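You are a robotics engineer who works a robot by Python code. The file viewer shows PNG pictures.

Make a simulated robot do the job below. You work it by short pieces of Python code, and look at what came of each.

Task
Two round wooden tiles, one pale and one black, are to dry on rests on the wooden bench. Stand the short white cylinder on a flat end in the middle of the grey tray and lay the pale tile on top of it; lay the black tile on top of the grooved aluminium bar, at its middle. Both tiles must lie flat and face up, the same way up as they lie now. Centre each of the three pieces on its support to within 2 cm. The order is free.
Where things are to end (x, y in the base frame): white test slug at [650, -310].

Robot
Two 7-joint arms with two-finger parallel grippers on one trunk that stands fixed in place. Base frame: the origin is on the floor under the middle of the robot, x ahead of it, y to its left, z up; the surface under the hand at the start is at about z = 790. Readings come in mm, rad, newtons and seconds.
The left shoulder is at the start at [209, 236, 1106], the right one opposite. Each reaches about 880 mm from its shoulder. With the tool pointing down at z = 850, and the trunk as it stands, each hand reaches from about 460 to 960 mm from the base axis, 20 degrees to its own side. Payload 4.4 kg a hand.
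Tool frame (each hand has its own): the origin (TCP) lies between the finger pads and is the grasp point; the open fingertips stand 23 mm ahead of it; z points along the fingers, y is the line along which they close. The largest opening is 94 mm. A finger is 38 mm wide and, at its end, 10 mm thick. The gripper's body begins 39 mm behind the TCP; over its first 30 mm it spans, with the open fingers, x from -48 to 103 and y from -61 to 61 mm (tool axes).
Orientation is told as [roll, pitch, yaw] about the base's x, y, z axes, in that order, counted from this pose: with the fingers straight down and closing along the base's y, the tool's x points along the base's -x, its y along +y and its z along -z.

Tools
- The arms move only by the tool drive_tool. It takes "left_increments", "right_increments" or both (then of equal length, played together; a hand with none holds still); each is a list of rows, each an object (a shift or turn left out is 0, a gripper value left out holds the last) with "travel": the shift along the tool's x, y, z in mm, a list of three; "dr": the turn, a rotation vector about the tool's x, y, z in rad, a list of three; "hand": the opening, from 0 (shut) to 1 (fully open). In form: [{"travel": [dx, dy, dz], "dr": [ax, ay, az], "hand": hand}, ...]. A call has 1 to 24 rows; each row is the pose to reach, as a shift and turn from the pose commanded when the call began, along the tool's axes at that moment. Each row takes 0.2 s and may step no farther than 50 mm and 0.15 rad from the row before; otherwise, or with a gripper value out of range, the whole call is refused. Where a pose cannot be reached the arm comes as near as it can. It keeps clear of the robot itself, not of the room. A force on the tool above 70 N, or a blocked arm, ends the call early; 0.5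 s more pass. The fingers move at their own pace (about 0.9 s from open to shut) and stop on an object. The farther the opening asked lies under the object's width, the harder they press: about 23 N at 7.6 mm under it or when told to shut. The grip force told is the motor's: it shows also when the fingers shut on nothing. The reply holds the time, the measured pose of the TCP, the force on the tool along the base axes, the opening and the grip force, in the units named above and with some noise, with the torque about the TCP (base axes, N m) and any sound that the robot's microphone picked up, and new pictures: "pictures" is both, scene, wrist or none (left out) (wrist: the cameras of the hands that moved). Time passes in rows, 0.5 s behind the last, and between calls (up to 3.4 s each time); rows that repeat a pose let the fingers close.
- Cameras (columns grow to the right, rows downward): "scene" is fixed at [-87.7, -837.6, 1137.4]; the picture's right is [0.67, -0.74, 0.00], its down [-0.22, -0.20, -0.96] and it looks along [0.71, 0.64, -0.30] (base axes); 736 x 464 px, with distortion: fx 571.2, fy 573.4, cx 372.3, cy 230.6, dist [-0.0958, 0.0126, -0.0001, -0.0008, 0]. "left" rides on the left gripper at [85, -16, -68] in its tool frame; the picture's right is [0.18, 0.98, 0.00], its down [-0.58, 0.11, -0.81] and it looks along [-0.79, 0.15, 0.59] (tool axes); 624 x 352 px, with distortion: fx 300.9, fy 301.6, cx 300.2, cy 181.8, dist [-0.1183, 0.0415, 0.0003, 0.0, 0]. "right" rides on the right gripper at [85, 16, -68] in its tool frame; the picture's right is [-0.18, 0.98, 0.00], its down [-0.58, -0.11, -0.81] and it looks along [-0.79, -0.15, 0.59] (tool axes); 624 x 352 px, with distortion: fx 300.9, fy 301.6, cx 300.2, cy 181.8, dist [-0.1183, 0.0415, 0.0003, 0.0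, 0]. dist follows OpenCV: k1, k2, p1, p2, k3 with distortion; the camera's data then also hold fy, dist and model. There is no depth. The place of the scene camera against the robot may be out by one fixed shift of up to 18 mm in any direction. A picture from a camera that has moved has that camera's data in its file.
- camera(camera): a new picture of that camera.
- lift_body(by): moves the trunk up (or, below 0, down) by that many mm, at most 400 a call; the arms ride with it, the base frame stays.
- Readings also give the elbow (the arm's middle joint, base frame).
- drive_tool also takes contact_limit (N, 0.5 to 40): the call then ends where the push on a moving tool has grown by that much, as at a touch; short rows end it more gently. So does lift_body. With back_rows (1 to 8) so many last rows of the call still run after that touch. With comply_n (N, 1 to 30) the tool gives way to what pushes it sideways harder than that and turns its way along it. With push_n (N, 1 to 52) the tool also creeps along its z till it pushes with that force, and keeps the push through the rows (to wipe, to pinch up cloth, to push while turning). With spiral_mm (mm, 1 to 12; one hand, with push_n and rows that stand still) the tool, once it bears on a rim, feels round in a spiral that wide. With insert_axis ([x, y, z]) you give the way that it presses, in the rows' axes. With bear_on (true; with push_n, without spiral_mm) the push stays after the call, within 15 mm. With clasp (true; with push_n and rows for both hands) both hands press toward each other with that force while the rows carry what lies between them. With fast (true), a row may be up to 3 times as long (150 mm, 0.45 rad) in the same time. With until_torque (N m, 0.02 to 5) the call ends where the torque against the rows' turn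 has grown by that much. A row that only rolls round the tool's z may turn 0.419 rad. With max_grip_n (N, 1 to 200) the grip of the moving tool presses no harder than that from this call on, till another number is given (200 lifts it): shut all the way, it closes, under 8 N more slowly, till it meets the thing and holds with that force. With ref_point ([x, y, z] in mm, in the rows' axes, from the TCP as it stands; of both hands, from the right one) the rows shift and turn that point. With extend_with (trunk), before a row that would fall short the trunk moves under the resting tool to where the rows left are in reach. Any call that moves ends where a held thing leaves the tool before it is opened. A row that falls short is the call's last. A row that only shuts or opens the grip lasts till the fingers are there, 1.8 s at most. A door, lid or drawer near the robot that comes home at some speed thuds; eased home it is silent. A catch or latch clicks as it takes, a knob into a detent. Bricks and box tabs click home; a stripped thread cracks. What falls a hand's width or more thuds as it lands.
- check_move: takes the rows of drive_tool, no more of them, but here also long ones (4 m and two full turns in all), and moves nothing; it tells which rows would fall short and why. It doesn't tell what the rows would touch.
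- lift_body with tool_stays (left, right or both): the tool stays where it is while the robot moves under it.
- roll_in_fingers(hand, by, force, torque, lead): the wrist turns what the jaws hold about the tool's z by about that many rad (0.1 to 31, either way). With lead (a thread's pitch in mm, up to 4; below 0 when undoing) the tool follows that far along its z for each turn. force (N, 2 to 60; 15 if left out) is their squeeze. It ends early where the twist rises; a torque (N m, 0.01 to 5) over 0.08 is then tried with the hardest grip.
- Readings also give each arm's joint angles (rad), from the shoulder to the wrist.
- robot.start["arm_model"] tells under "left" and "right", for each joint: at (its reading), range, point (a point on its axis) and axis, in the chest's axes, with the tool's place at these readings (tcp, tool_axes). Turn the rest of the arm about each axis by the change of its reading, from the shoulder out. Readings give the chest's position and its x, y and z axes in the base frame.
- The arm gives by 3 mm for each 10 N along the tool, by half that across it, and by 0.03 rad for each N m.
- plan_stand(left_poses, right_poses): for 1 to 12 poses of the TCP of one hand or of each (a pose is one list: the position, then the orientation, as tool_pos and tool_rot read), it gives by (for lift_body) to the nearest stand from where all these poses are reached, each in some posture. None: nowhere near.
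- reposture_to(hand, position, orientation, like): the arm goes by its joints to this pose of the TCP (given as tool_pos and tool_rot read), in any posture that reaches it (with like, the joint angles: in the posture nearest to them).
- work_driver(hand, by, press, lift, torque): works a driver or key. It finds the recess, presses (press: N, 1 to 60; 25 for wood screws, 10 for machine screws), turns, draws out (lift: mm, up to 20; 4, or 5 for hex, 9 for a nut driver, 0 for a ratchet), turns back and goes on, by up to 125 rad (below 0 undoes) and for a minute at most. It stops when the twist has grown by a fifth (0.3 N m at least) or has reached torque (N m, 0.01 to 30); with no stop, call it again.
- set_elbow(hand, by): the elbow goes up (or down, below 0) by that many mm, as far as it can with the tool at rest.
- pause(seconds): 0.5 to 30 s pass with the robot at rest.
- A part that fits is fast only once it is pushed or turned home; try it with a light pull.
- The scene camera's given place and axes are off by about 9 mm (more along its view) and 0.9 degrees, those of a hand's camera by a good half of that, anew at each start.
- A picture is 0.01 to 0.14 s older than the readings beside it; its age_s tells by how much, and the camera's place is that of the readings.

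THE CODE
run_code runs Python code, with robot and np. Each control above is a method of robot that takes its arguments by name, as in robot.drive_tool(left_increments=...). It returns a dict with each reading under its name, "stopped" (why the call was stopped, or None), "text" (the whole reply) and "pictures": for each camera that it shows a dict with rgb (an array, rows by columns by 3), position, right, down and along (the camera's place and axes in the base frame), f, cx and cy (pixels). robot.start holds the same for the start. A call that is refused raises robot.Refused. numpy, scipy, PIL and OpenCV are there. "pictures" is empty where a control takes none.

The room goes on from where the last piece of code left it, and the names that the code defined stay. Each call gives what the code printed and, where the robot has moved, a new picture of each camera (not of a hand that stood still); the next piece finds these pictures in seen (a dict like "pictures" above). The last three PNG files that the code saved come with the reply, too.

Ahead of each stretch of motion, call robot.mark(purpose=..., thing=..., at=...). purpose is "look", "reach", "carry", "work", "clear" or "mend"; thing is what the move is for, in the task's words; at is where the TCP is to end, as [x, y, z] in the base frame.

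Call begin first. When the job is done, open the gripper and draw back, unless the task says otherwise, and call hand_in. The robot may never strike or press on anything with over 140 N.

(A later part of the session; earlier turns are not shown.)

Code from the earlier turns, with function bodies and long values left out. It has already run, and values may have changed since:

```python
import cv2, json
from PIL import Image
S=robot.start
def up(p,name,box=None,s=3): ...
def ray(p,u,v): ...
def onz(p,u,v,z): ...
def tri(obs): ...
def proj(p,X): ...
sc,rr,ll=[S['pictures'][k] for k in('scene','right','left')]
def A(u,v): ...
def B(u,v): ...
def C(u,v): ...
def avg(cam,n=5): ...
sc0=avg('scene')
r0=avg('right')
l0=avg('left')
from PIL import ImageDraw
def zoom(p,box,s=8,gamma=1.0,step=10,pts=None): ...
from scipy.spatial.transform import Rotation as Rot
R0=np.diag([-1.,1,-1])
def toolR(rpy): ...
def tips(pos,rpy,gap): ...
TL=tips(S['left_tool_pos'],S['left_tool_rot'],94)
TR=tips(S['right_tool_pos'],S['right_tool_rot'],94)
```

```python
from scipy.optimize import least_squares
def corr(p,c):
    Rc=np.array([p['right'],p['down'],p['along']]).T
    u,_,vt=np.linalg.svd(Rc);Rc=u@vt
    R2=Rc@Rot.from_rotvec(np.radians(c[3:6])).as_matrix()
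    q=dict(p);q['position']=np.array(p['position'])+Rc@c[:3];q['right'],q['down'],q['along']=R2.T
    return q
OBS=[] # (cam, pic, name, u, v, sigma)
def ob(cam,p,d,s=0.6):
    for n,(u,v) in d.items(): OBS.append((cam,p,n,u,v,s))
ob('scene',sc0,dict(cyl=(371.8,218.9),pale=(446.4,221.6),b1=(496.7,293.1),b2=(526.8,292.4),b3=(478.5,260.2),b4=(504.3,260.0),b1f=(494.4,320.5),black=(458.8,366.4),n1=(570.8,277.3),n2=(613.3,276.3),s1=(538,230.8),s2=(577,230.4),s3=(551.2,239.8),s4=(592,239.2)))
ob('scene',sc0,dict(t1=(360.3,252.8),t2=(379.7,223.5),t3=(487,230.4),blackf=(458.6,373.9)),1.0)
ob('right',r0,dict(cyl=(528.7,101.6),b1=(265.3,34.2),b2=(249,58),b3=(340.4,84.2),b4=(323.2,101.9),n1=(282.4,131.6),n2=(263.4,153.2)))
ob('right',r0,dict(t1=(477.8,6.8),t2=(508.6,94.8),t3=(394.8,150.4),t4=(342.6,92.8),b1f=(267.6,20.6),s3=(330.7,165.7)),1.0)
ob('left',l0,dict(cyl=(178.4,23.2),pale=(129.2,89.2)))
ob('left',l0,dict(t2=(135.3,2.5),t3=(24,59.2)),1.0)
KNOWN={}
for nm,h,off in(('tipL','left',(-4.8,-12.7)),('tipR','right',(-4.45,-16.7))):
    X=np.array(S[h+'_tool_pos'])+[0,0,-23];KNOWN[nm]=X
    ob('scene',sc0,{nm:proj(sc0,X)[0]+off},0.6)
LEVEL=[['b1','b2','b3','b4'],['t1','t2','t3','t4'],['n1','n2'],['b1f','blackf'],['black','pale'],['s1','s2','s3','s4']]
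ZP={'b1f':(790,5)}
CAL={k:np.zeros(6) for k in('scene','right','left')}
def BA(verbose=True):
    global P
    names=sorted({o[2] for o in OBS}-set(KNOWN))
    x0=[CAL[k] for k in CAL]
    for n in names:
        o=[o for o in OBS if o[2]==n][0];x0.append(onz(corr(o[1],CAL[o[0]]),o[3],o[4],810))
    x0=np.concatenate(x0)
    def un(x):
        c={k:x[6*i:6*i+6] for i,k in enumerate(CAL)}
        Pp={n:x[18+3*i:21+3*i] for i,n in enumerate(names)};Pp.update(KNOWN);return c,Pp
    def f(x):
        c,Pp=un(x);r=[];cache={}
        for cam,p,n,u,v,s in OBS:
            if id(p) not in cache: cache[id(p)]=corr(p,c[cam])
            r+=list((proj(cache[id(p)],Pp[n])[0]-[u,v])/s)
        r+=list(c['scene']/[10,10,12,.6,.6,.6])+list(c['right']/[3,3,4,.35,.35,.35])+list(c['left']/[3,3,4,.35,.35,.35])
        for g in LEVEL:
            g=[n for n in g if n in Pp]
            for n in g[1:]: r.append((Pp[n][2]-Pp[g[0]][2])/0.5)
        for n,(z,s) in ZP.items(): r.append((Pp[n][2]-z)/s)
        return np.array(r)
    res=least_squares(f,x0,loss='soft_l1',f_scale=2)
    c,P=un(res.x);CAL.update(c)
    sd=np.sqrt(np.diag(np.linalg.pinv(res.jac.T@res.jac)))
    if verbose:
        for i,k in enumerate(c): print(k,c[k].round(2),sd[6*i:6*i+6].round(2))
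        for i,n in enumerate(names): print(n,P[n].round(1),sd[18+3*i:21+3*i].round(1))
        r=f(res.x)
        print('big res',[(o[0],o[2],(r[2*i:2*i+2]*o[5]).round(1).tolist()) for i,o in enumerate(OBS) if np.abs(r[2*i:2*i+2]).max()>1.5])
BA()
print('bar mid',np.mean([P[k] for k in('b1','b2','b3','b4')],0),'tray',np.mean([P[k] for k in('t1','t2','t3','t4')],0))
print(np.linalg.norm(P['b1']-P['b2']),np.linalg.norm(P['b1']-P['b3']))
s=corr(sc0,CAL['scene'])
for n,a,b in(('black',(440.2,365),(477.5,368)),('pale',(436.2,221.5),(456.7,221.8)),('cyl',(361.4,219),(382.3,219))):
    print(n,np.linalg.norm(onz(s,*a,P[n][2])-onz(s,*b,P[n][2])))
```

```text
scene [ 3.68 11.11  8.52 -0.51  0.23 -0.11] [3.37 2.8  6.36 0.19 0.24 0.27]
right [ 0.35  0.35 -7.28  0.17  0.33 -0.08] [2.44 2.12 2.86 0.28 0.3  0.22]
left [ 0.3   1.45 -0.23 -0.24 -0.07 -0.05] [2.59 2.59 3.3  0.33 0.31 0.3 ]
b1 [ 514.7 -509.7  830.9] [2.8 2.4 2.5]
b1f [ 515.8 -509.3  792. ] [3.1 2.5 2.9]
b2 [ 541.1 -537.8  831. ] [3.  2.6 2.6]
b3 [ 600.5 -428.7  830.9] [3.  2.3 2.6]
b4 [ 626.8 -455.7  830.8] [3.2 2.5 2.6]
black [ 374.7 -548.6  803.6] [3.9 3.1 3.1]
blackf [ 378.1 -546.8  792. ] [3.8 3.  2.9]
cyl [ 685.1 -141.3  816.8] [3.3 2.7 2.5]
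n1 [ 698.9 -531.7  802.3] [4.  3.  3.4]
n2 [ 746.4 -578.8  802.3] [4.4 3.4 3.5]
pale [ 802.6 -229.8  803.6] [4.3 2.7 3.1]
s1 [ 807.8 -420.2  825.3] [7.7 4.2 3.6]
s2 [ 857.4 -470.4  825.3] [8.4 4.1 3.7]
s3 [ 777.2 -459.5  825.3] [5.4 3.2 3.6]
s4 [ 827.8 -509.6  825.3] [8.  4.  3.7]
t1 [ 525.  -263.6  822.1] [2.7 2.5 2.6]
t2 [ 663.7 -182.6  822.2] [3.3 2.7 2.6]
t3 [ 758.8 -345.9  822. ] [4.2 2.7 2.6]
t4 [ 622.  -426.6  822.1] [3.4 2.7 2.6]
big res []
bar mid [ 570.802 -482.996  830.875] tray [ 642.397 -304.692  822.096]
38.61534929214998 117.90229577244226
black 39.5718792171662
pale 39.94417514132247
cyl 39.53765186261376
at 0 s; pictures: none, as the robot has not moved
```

```python
CMD={'pos':np.array(S['right_tool_pos'],float),'R':toolR([0,0,0])}
def rows_from(poses):
    out=[]
    for pos,R,h in poses:
        r={'travel':(CMD['R'].T@(np.array(pos)-CMD['pos'])).tolist(),'dr':Rot.from_matrix(CMD['R'].T@R).as_rotvec().tolist()}
        if h is not None: r['hand']=float(h)
        out.append(r)
    return out
def Y(d): return toolR([0,0,np.radians(d)])
for yb,yc in((0,0),(-20,0),(0,20),(0,40)):
    route=[((368,-548,875),yb),((376,-548,815),yb),((376,-548,890),yb),((571,-483,890),yb),((571,-483,855),yb),((571,-483,910),yb),((680,-141,900),yc),((685,-141,820),yc),((685,-141,885),yc),((647,-308,885),yc),((647,-308,823),yc),((647,-308,890),yc),((803,-230,890),yc),((803,-230,815),yc),((803,-230,885),yc),((647,-308,885),yc),((647,-308,845),yc),((620,-340,980),yc)]
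    r=robot.check_move(right_increments=rows_from([(p,Y(y),None) for p,y in route]))
    print(yb,yc,r['text'])
print(r.keys())
```

```text
0 0 every row is in reach
-20 0 every row is in reach
0 20 every row is in reach
0 40 right hand would fall short: row 13, 14, 15, 16 (row 13: joint 7 at its end (1 is at the shoulder); short by 72.0 mm and 0.0 rad; another posture of the arm reaches the last pose; with extend_with the robot looks for a place from which the rows are in reach)
dict_keys(['stopped', 'text', 'right hand would fall short', 'pictures'])
at 0 s; pictures: scene
```

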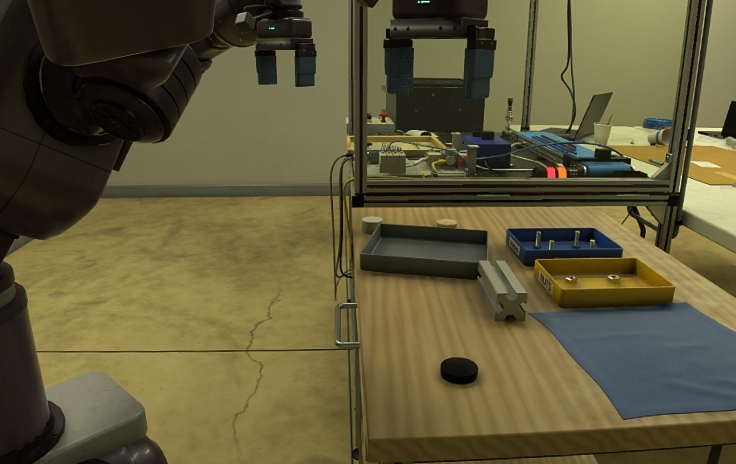

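```python
print('frame corner',tri([(corr(sc0,CAL['scene']),357.5,201),(corr(l0,CAL['left']),324.5,138)]))
CMD['yaw']=0.;CMD['hand']=1.0
def path(wps,yaw=None,hand=None,vmax=38,acc=13,rad=35,hand_span=(0,0.8),yaw_span=(0,0.9)):
    pts=[CMD['pos']]+[np.array(w,float) for w in wps]
    dense=[pts[0]]
    for i in range(1,len(pts)-1):
        a,b,c=pts[i-1:i+2];la=np.linalg.norm(b-a);lc=np.linalg.norm(c-b)
        p0=b+(a-b)/la*min(rad,la*.5);p2=b+(c-b)/lc*min(rad,lc*.5)
        for t in np.linspace(0,1,21): dense.append((1-t)**2*p0+2*t*(1-t)*b+t*t*p2)
    dense.append(pts[-1]);dense=np.array(dense)
    s=np.r_[0,np.cumsum(np.linalg.norm(np.diff(dense,axis=0),axis=1))];L=s[-1]
    for n in range(1,60):
        k=np.arange(n);v=np.minimum(vmax,acc*(np.minimum(k,n-1-k)+.6))
        if v.sum()>=L: break
    fr=np.cumsum(v)/v.sum()
    y1=CMD['yaw'] if yaw is None else yaw;out=[]
    def sm(f,sp): t=np.clip((f-sp[0])/(sp[1]-sp[0]),0,1);return t*t*(3-2*t)
    for f in fr:
        p=np.array([np.interp(f*L,s,dense[:,j]) for j in range(3)])
        out.append((p,CMD['yaw']+(y1-CMD['yaw'])*sm(f,yaw_span),None if hand is None else CMD['hand']+(hand-CMD['hand'])*sm(f,hand_span)))
    return out
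def play(poses,**kw):
    r=robot.drive_tool(right_increments=rows_from([(p,Y(y),h) for p,y,h in poses]),**kw)
    p,y,h=poses[-1]
    if r['stopped']:
        CMD['pos']=np.array(r['right_tool_pos'],float)
    else: CMD['pos']=np.array(p,float)
    CMD['yaw']=y;CMD['R']=Y(y)
    if h is not None: CMD['hand']=h
    print('\n'.join(l for l in r['text'].split('\n') if not l.startswith(('left_','chest a','trunk'))))
    return r
robot.mark(purpose='reach',thing='black tile',at=[376,-548,816])
r=play(path([(366,-548,878)],hand=0.68))
r1=avg('right');sc1=avg('scene');pose1=r
zoom(r1,(120,0,500,200),4,0.7).save('a.png')
T=tips(r['right_tool_pos'],r['right_tool_rot'],r['right_finger_gap'])
zoom(sc1,(390,230,530,400),7,0.6,pts=proj(corr(sc1,CAL['scene']),T)).save('b.png')
```

```text
frame corner (array([880. ,  82.8, 774.3]), [0.1, 0.1])
clock: 2.5
right_tool_pos: [367.2, -548.6, 878.1]
right_tool_rot: [-0.003, -0.001, 0.0]
right_contact_force: [0.3, -0.3, 0.9]
right_ft_torque: [0.02, 0.01, 0.02]
right_finger_gap: 64.1
right_finger_force: 0.0
right_joint angles: [1.484, 2.426, -1.717, 2.299, -1.459, 0.815, -2.988]
right_elbow: [114.3, -560.0, 1276.0]
right joints allow a turn about the tool's z of: [6.283, 0.0]
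chest position: [159.2, -0.4, 1098.5]
at 2 s; pictures: scene, right, a.png, b.png
```

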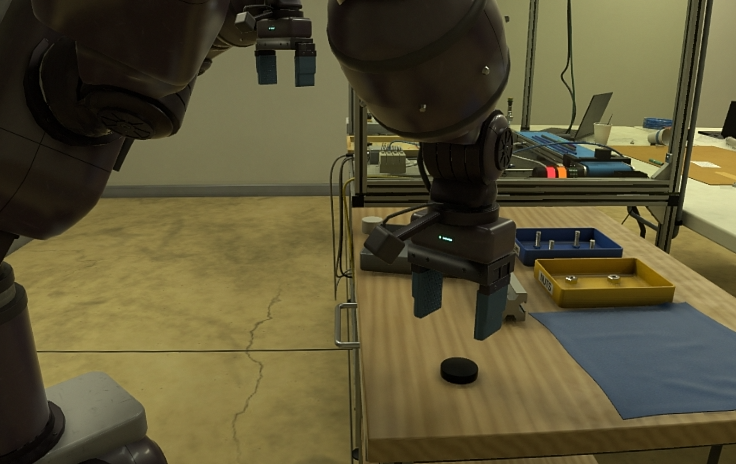

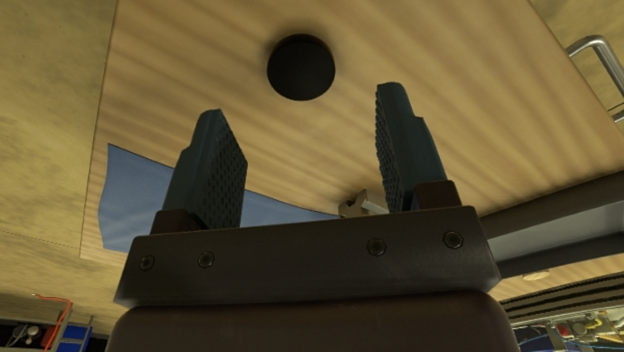

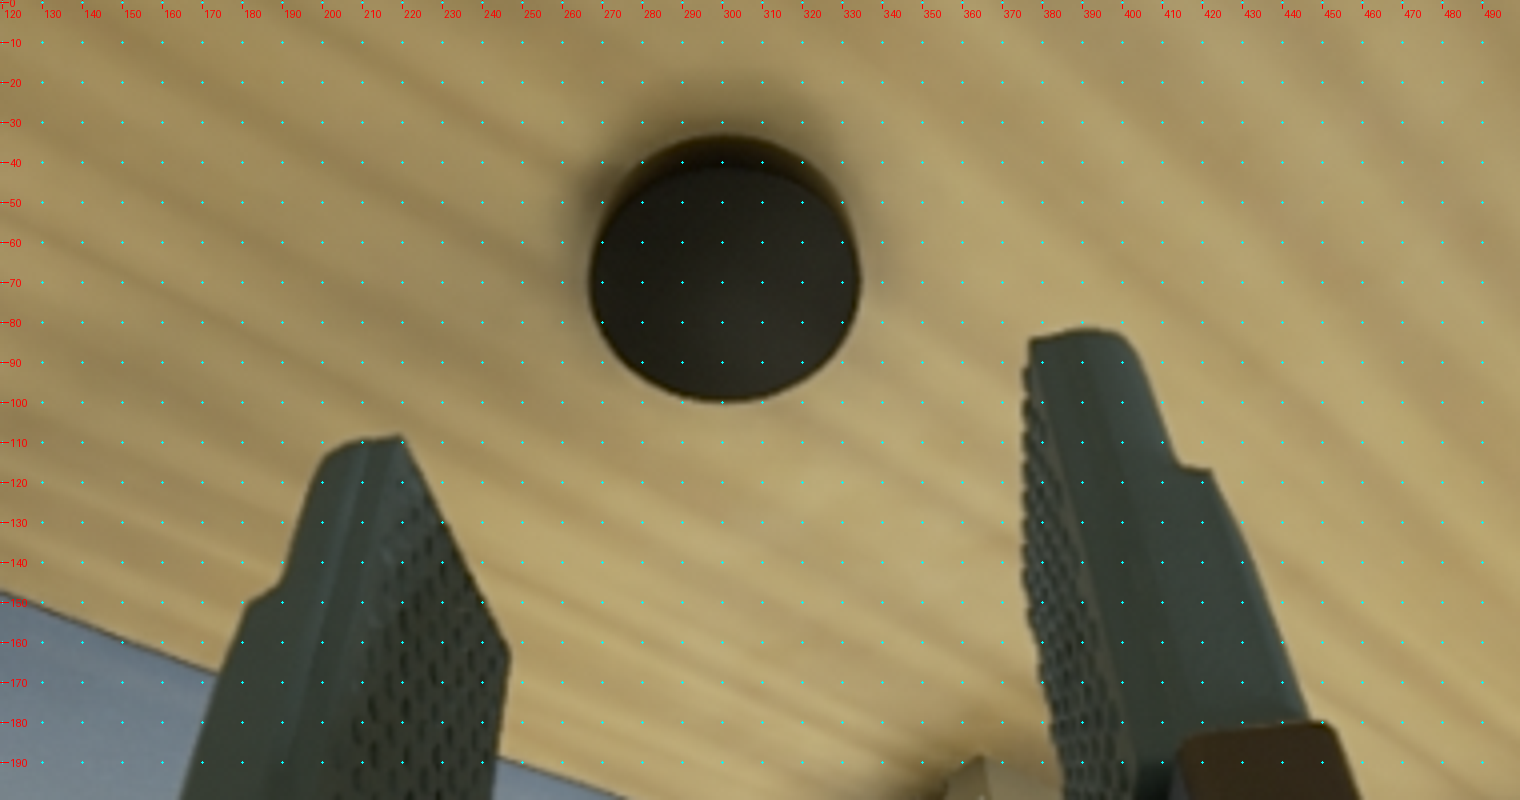

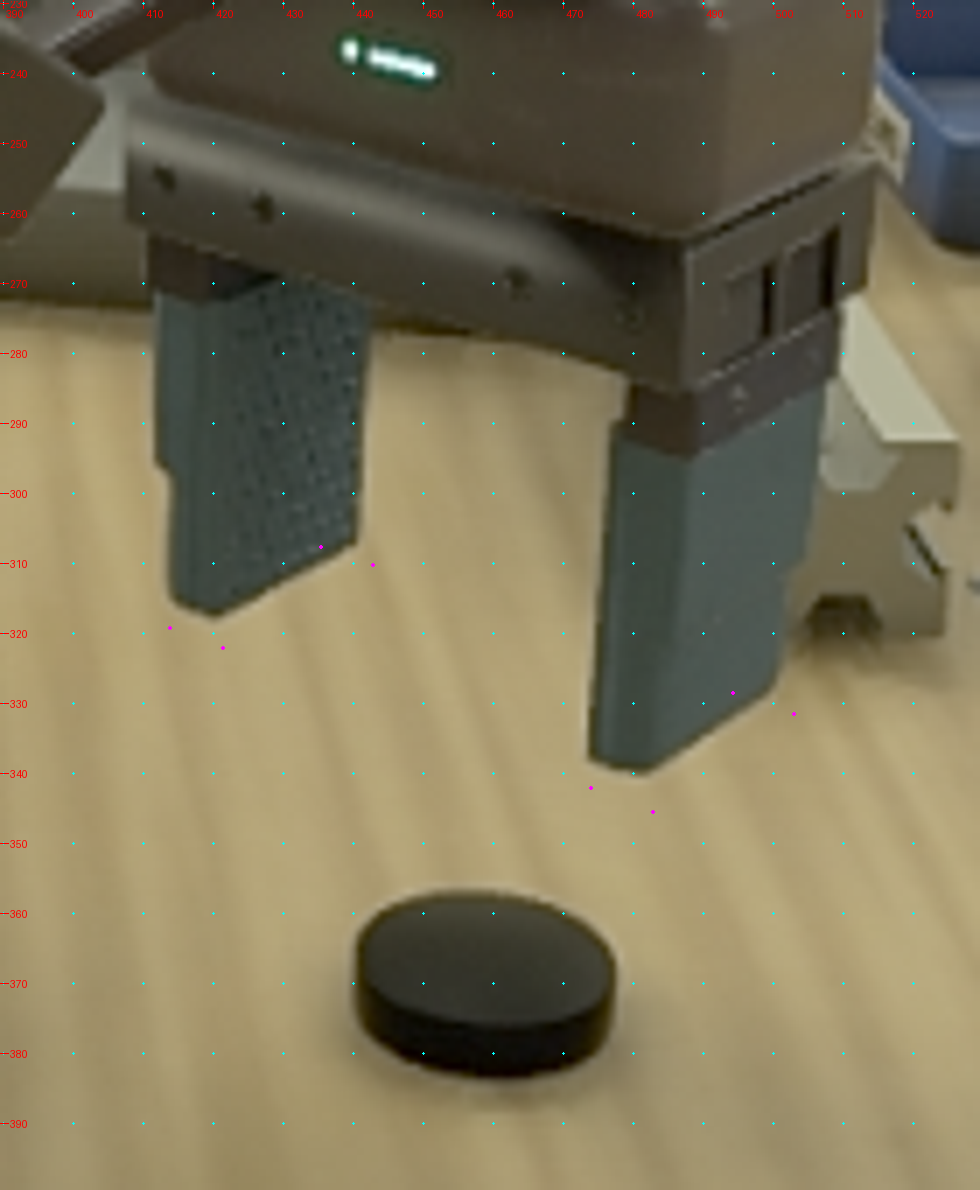

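```python
def circ(p,uv,z):
    X=np.array([onz(p,u,v,z) for u,v in uv])[:,:2]
    s=np.linalg.lstsq(np.c_[2*X,np.ones(len(X))],(X**2).sum(1),rcond=None)[0]
    rad=np.sqrt(s[2]+s[0]**2+s[1]**2)
    return np.r_[s[:2],z],rad,np.abs(np.linalg.norm(X-s[:2],axis=1)-rad).max()
rim=[(266.6,69.5),(334.6,69.5),(300.5,100.2),(300.5,41),(277,92.2),(325,91.6)]
c,rad,e=circ(corr(r1,CAL['right']),rim,802);print(c,rad,e)
ob('right',r1,{'black':proj(corr(r1,CAL['right']),c)[0]},0.6)
X=np.array(pose1['right_tool_pos'])+[0,0,-23];KNOWN['tipR1']=X
ob('scene',sc1,{'tipR1':proj(corr(sc1,CAL['scene']),X)[0]+[-1.2,-3.9]},0.6)
Rt=toolR(pose1['right_tool_rot']);tp=np.array(pose1['right_tool_pos'])
for nm,q,uv in(('f1',(17.7,-32,23),(219.8,108.2)),('f2',(17.7,32,23),(376.8,84.2)),('f3',(-17.7,-32,23),(247.2,163))):
    KNOWN[nm]=tp+Rt@q;print(nm,proj(r1,KNOWN[nm]),proj(corr(r1,CAL['right']),KNOWN[nm]),uv)
    ob('right',r1,{nm:uv},2.5)
ob('right',r1,{'b1f':(365,188.3)},1.0)
BA()
print(circ(corr(r1,CAL['right']),rim,P['black'][2]))
print('bar mid',np.mean([P[k] for k in('b1','b2','b3','b4')],0),'tray',np.mean([P[k] for k in('t1','t2','t3','t4')],0))
print(np.linalg.norm(P['b1']-P['b2']),np.linalg.norm(P['b1']-P['b3']))
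print(r1['position'],Rt.T@(r1['position']-tp), toolR(S['right_tool_rot']).T@(r0['position']-S['right_tool_pos']))
zoom(r1,(320,170,620,310),5,0.7).save('a.png')
```

```text
[ 372.899 -548.27   802.   ] 19.29260205377897 0.09152493718606891
f1 [[210.892 107.334]] [[213.544 111.546]] (219.8, 108.2)
f2 [[378.481  81.4  ]] [[370.993  87.903]] (376.8, 84.2)
f3 [[241.054 164.412]] [[241.449 165.382]] (247.2, 163)
scene [ 0.49 13.23 -1.16 -0.53  0.5  -0.23] [2.05 1.9  2.03 0.15 0.17 0.16]
right [-1.35  2.26 -9.71  0.3   0.13 -0.08] [0.82 0.93 1.49 0.22 0.2  0.18]
left [ 1.41  2.13  0.31 -0.34  0.01 -0.06] [2.48 2.63 3.13 0.35 0.29 0.3 ]
b1 [ 514.8 -513.1  828.5] [1.6 1.  1.1]
b1f [ 515.1 -513.5  789.3] [2.1 1.1 1.4]
b2 [ 541.5 -541.7  828.6] [1.8 1.  1.1]
b3 [ 601.9 -431.4  828.4] [2.  1.2 1.1]
b4 [ 628.4 -458.8  828.4] [2.2 1.2 1.2]
black [ 374.6 -550.9  799.6] [1.1 0.6 1.2]
blackf [ 375.7 -550.5  789.3] [2.7 1.9 1.5]
cyl [ 688.4 -140.5  813.6] [2.8 2.2 1.7]
n1 [ 700.9 -536.   800. ] [2.8 1.4 1.8]
n2 [ 748.9 -583.9  800. ] [3.2 1.5 1.8]
pale [ 808.  -230.3  799.7] [3.4 2.2 1.3]
s1 [ 811.5 -423.6  823.2] [7.  3.4 2.4]
s2 [ 862.3 -474.4  823.2] [7.6 3.2 2.4]
s3 [ 780.4 -463.2  823.2] [4.5 2.  2.3]
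s4 [ 832.3 -513.9  823.2] [7.3 2.8 2.4]
t1 [ 526.2 -263.6  818.8] [2.1 1.9 1.6]
t2 [ 666.7 -182.3  818.9] [2.8 2.2 1.6]
t3 [ 763.3 -347.6  818.8] [3.4 1.9 1.6]
t4 [ 624.2 -429.3  818.8] [2.8 1.8 1.6]
big res []
(array([ 374.673, -550.934,  799.583]), np.float64(19.946068502186346), np.float64(0.09557000161917273))
bar mid [ 571.642 -486.269  828.469] tray [ 645.116 -305.679  818.848]
39.115926861861624 119.41525373140425
[ 281.6 -532.3  946.7] [ 85.531  16.094 -68.734] [ 83.897  15.932 -67.968]
at 2 s; pictures: a.png
```

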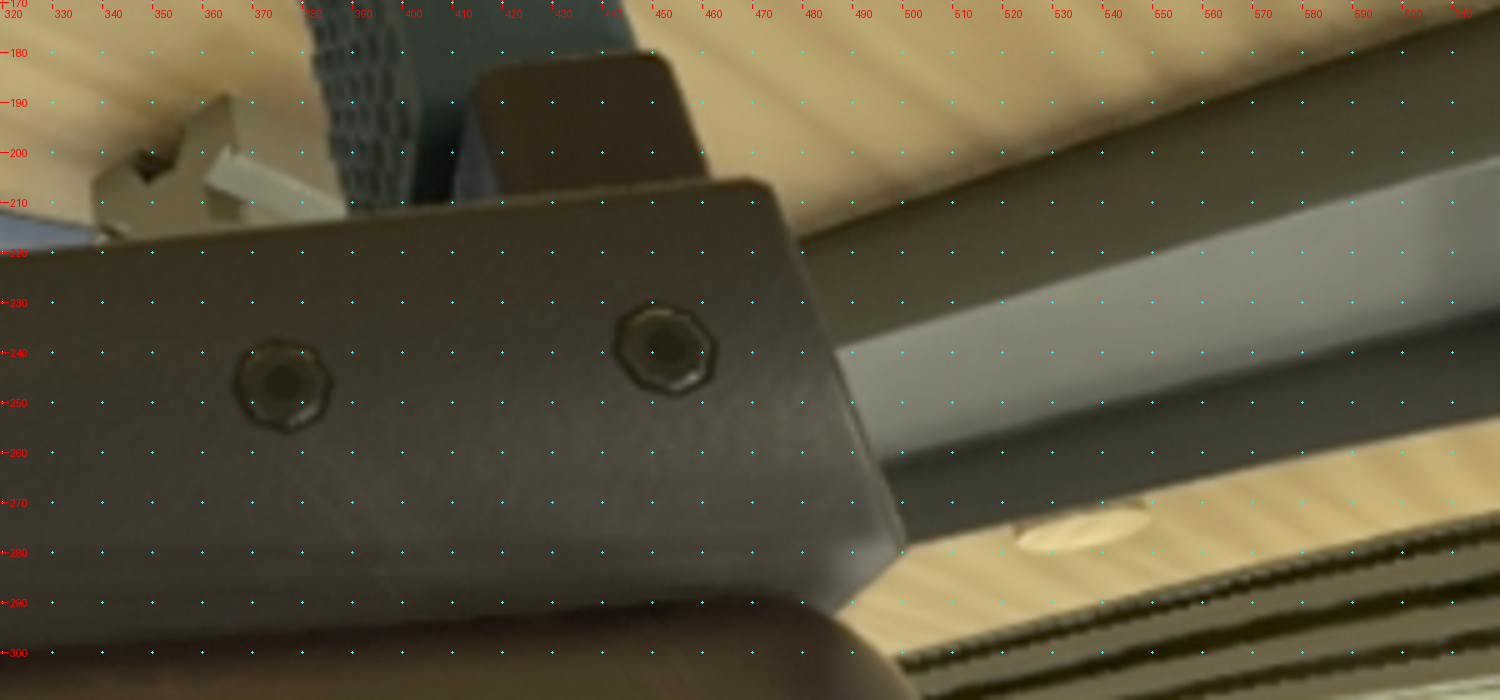

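```python
robot.mark(purpose='reach',thing='black tile',at=[374.6,-551,814.5])
r=play(path([(374.6,-551,842),(374.6,-551,814.5)],acc=8,rad=15))
def grip(h,n=1,**kw): return play([(CMD['pos'],CMD['yaw'],h)]*n,**kw)
if not r['stopped'] and abs(r['right_contact_force'][2])<3 and np.linalg.norm(np.array(r['right_tool_pos'])-CMD['pos'])<3:
    r=grip(0.0)
r2=avg('right',3);sc2=avg('scene',3);pose2=r
zoom(r2,(150,40,450,230),5,0.7).save('a.png')
zoom(sc2,(400,300,520,400),9,0.6).save('b.png')
```

```text
clock: 4.1
right_tool_pos: [373.5, -550.4, 821.8]
right_tool_rot: [0.016, -0.01, 0.003]
right_contact_force: [-2.9, -4.1, 25.3]
right_ft_torque: [0.82, -0.29, 0.08]
right_finger_gap: 63.3
right_finger_force: 0.1
right_joint angles: [1.461, 2.281, -1.827, 2.231, -1.559, 0.674, -2.913]
right_elbow: [149.7, -577.9, 1252.6]
right joints allow a turn about the tool's z of: [5.76, -0.175]
chest position: [157.6, 1.7, 1100.1]
at 4 s; pictures: scene, right, a.png, b.png
```

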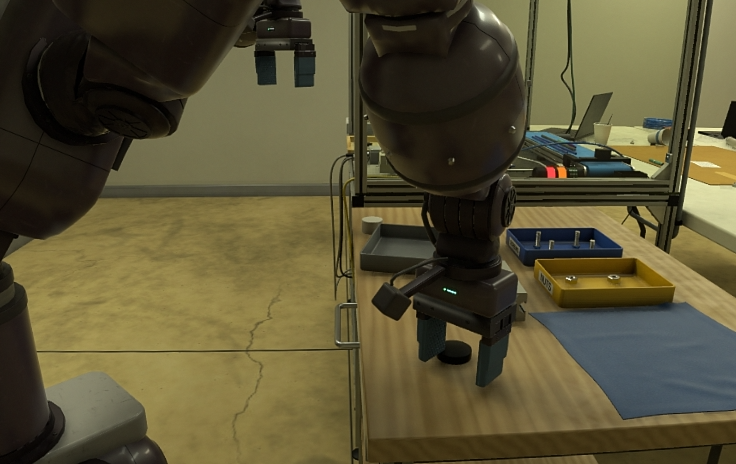

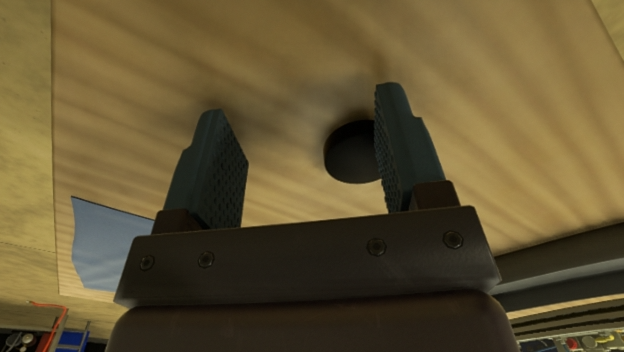

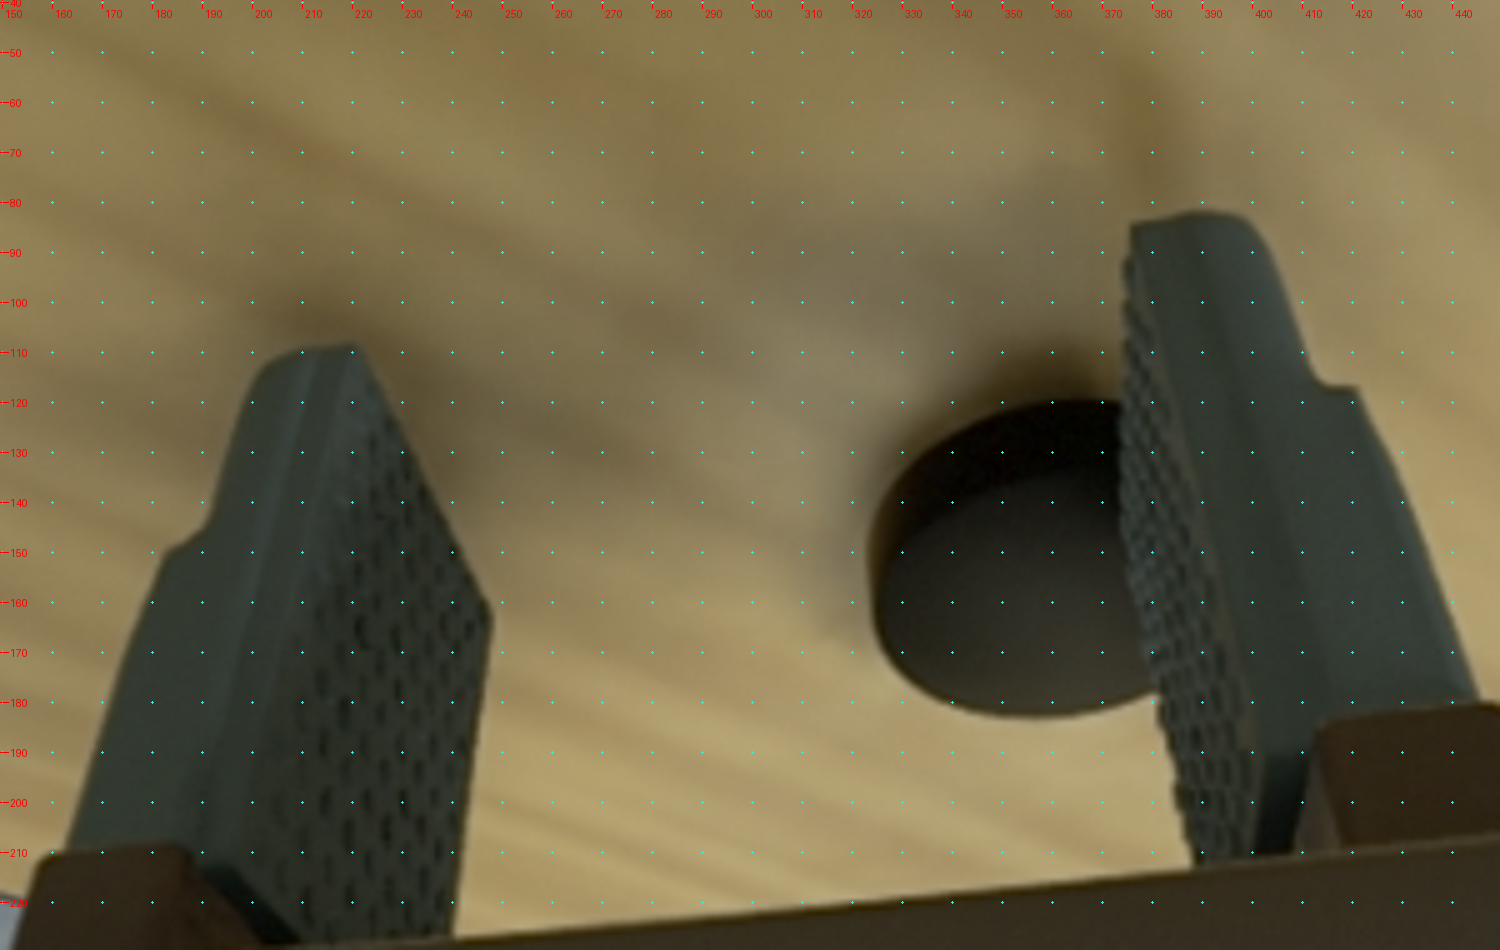

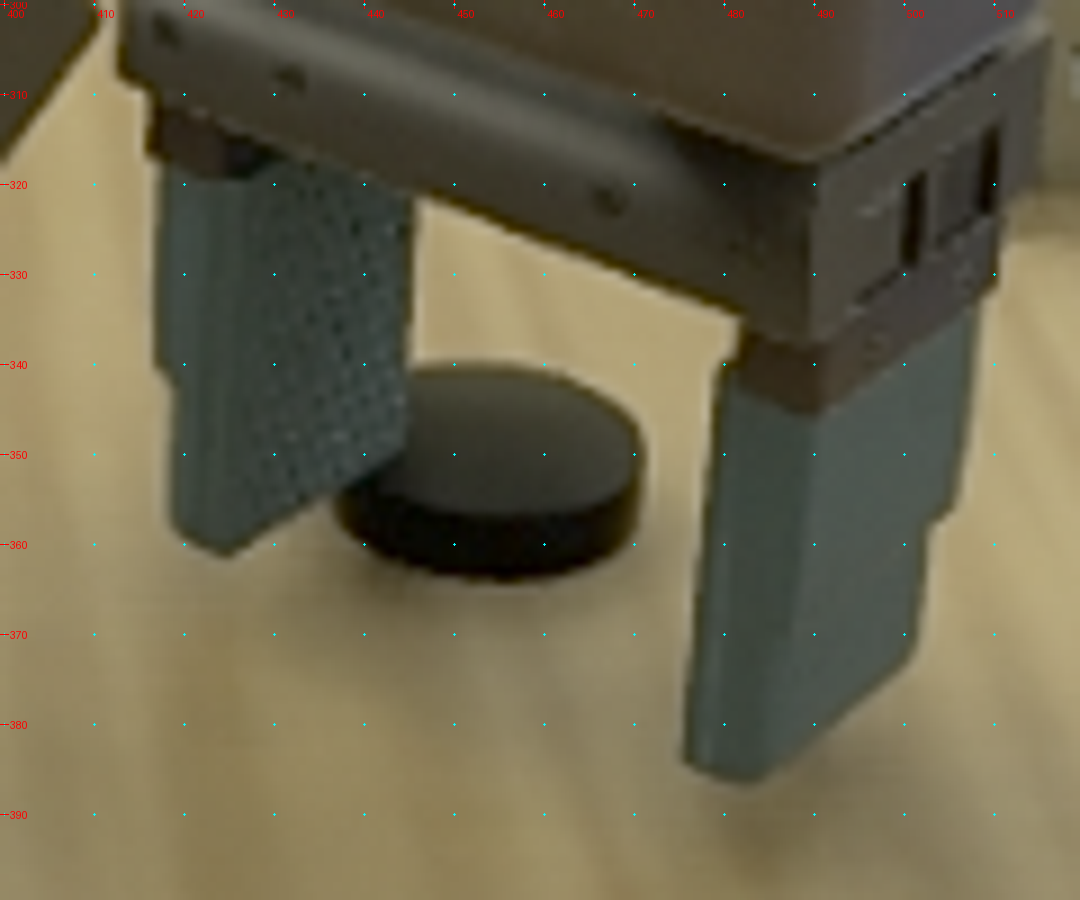

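```python
s=corr(sc2,CAL['scene'])
print(circ(s,[(471.3,349.5),(451.5,339.7),(454.5,357),(445,340.4),(465,343),(467,354.3),(443,355)],799.6))
print(onz(s,453.3,348.2,799.6))
print(circ(corr(r2,CAL['right']),[(324.8,164),(356,183.2),(380,178),(372,132.6),(345,138.5),(332,176.5)],799.6))
T=tips(r['right_tool_pos'],r['right_tool_rot'],r['right_finger_gap']);print(T)
d=np.abs(sc2['rgb']-sc0['rgb']).max(2)
Image.fromarray(np.clip(d*4,0,255).astype(np.uint8)).resize((1472,928)).save('a.png')
```

```text
(array([ 402.874, -523.967,  799.6  ]), np.float64(20.0095257410359), np.float64(0.666489876053344))
[ 402.997 -524.085  799.6  ]
(array([ 402.056, -524.266,  799.6  ]), np.float64(19.429715531328817), np.float64(0.1711418476603228))
[[ 392.828 -581.62   798.488]
 [ 392.859 -591.619  798.328]
 [ 392.628 -518.329  799.5  ]
 [ 392.596 -508.33   799.66 ]
 [ 354.83  -581.734  798.108]
 [ 354.861 -591.733  797.948]
 [ 354.63  -518.443  799.12 ]
 [ 354.598 -508.444  799.28 ]]
at 4 s; pictures: a.png
```

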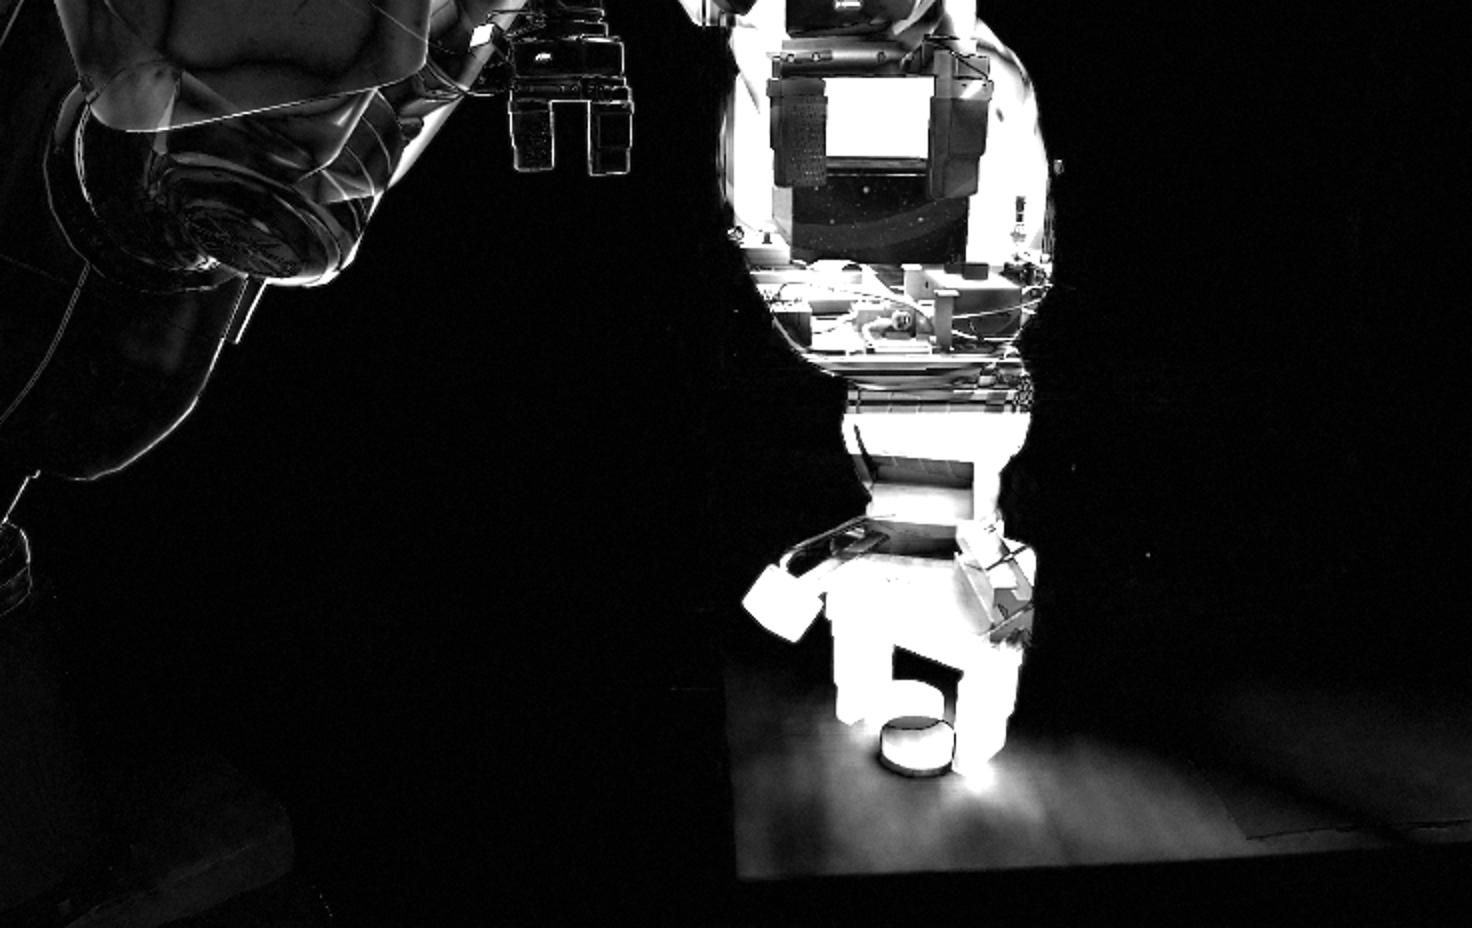

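```python
robot.mark(purpose='mend',thing='black tile',at=[402.7,-524.2,840])
r=play(path([(374.6,-551,840),(402.7,-524.2,840)],acc=9,rad=12))
r3=avg('right',2);sc3=avg('scene',2)
def ring(c,rad=20,n=36): return np.array([[c[0]+rad*np.cos(a),c[1]+rad*np.sin(a),c[2]] for a in np.linspace(0,2*np.pi,n,endpoint=False)])
zoom(r3,(150,20,450,210),5,0.7,pts=proj(corr(r3,CAL['right']),ring([402.7,-524.2,799.5]))).save('a.png')
```

```text
clock: 5.6
right_tool_pos: [403.9, -524.2, 840.5]
right_tool_rot: [-0.003, 0.0, 0.0]
right_contact_force: [-0.1, -0.4, 0.5]
right_ft_torque: [0.0, 0.01, -0.04]
right_finger_gap: 64.3
right_finger_force: 0.1
right_joint angles: [1.468, 2.253, -1.712, 2.279, -1.588, 0.782, -2.78]
right_elbow: [164.8, -581.3, 1249.8]
right joints allow a turn about the tool's z of: [5.76, -0.175]
chest position: [159.9, 0.7, 1099.9]
at 6 s; pictures: scene, right, a.png
```

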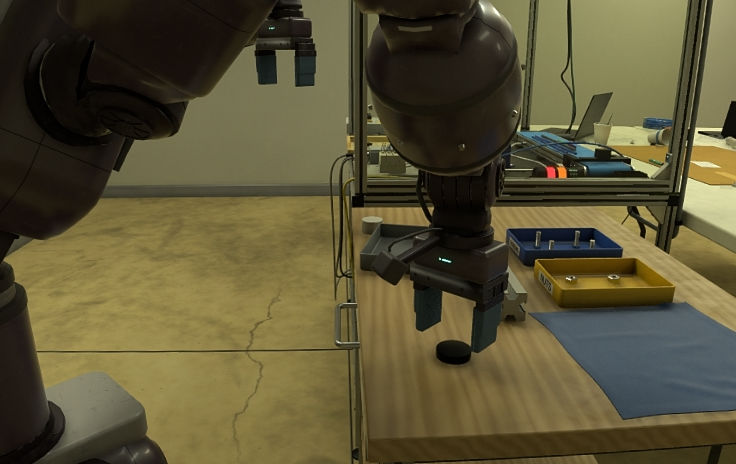

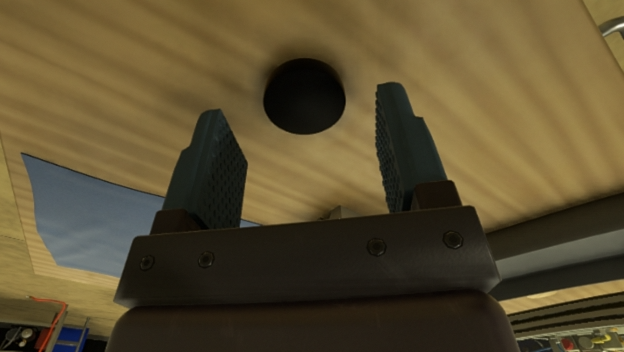

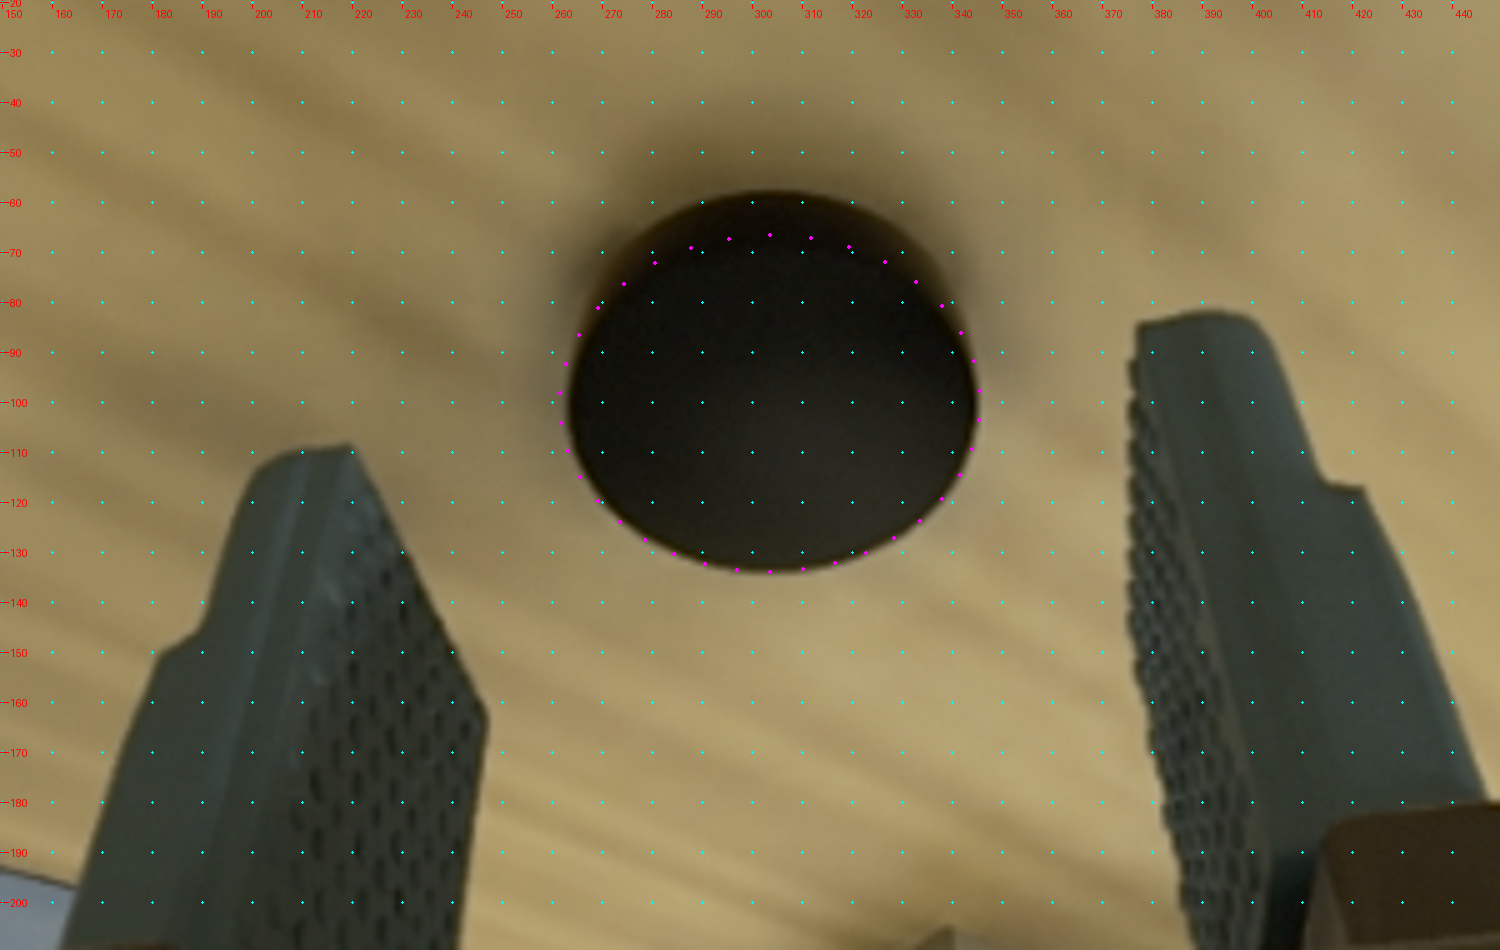

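```python
CMD['pos']=np.array([403.7,-524.2,840.3])
robot.mark(purpose='reach',thing='black tile',at=[403,-524.1,814.3])
r=play(path([(403,-524.1,814.3)],acc=5,vmax=5),contact_limit=5)
if not r['stopped'] and abs(r['right_contact_force'][2])<3 and np.linalg.norm(np.array(r['right_tool_pos'])-CMD['pos'])<3:
    r=grip(0.0)
r4=avg('right',2);sc4=avg('scene',2);pose4=r
zoom(r4,(150,40,450,230),4,0.7).save('a.png')
zoom(sc4,(400,290,520,390),8,0.6).save('b.png')
```

```text
clock: 7.3
right_tool_pos: [402.0, -523.6, 813.4]
right_tool_rot: [-0.003, 0.002, -0.002]
right_contact_force: [0.2, -0.4, 0.6]
right_ft_torque: [-0.01, -0.02, -0.03]
right_finger_gap: 64.3
right_finger_force: 0.0
right_joint angles: [1.433, 2.196, -1.745, 2.257, -1.653, 0.719, -2.728]
right_elbow: [186.2, -585.2, 1239.3]
right joints allow a turn about the tool's z of: [5.76, -0.175]
chest position: [159.9, 0.5, 1099.9]
clock: 8.5
right_tool_pos: [402.2, -523.3, 813.7]
right_tool_rot: [-0.003, 0.0, -0.002]
right_contact_force: [-0.1, -0.1, -0.7]
right_mean force: [0.05, 0.26, 0.03]
right_ft_torque: [-0.01, 0.01, -0.06]
right_finger_gap: 40.0
right_finger_force: 22.8
right_joint angles: [1.433, 2.196, -1.745, 2.257, -1.653, 0.719, -2.726]
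right_elbow: [186.2, -585.2, 1239.3]
right joints allow a turn about the tool's z of: [5.76, -0.175]
chest position: [159.8, 0.6, 1100.0]
at 9 s; pictures: scene, right, a.png, b.png
```

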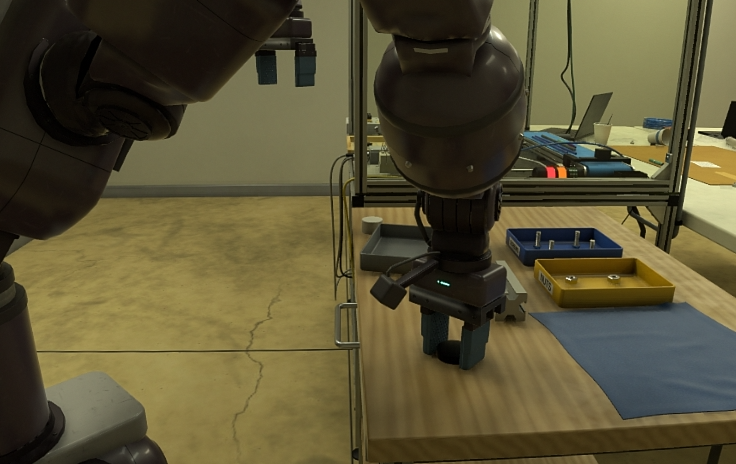

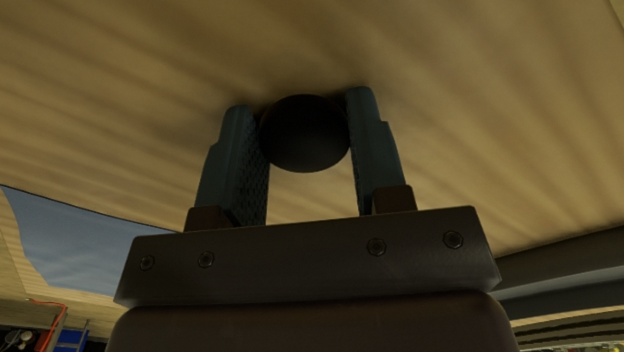

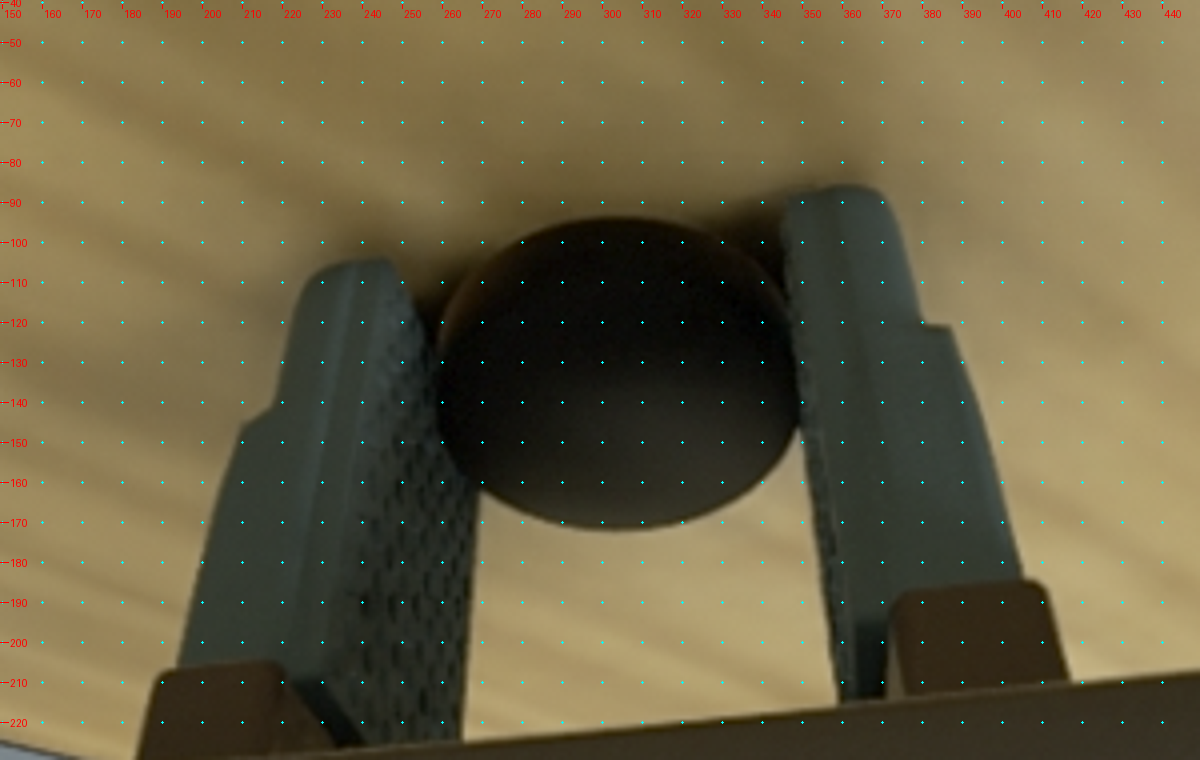

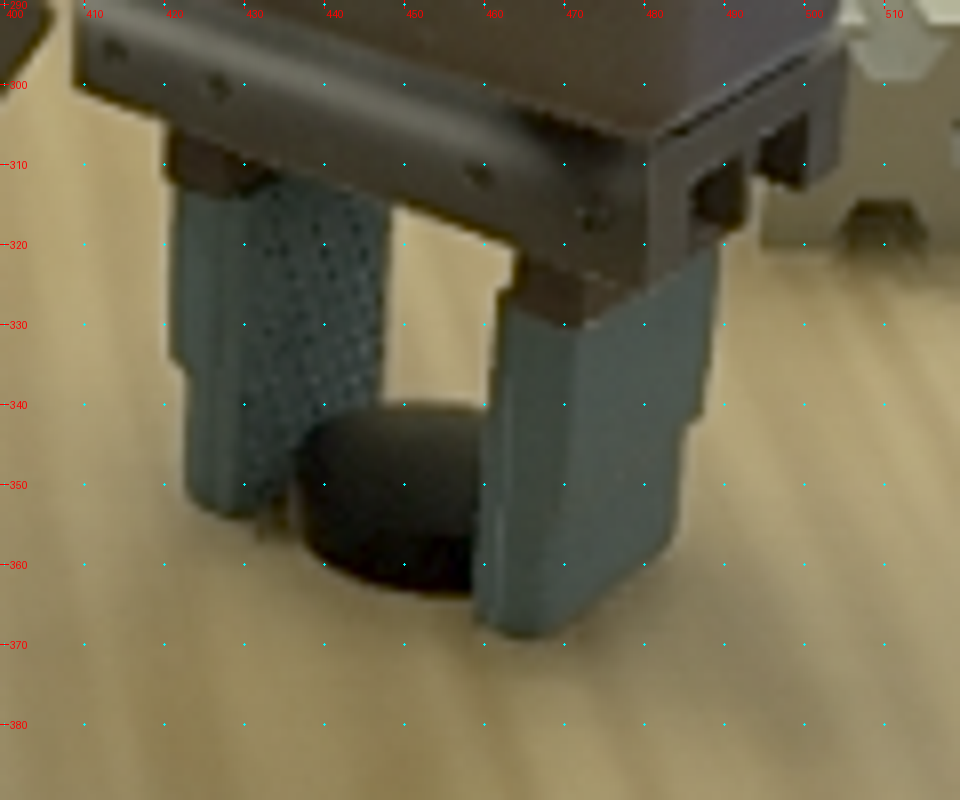

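```python
CMD['pos']=np.array([402.5,-523.7,813.9])
robot.mark(purpose='carry',thing='black tile',at=[571.6,-486.3,853.5])
r=play(path([(402.5,-523.7,895),(571.6,-486.3,895),(571.6,-486.3,870)],acc=11,vmax=34,rad=40))
r5=avg('right',3);sc5=avg('scene',3);pose5=r
bar=np.array([P[k] for k in('b1','b2','b3','b4')]);bm=bar.mean(0)
zoom(r5,(120,0,500,230),4,0.7,pts=proj(corr(r5,CAL['right']),np.r_[bar,ring(bm)])).save('a.png')
zoom(sc5,(440,200,570,330),8,0.6,pts=proj(corr(sc5,CAL['scene']),np.r_[bar,ring(bm)])).save('b.png')
```

```text
clock: 11.1
right_tool_pos: [571.5, -486.7, 868.9]
right_tool_rot: [-0.003, 0.0, -0.002]
right_contact_force: [-0.4, 0.2, -0.2]
right_ft_torque: [0.02, 0.01, -0.01]
right_finger_gap: 40.0
right_finger_force: 22.9
right_joint angles: [1.566, 1.901, -1.433, 1.988, -1.464, 1.101, -2.679]
right_elbow: [280.3, -597.1, 1184.6]
right joints allow a turn about the tool's z of: [5.585, -0.175]
chest position: [159.8, 0.6, 1100.0]
at 11 s; pictures: scene, right, a.png, b.png
```

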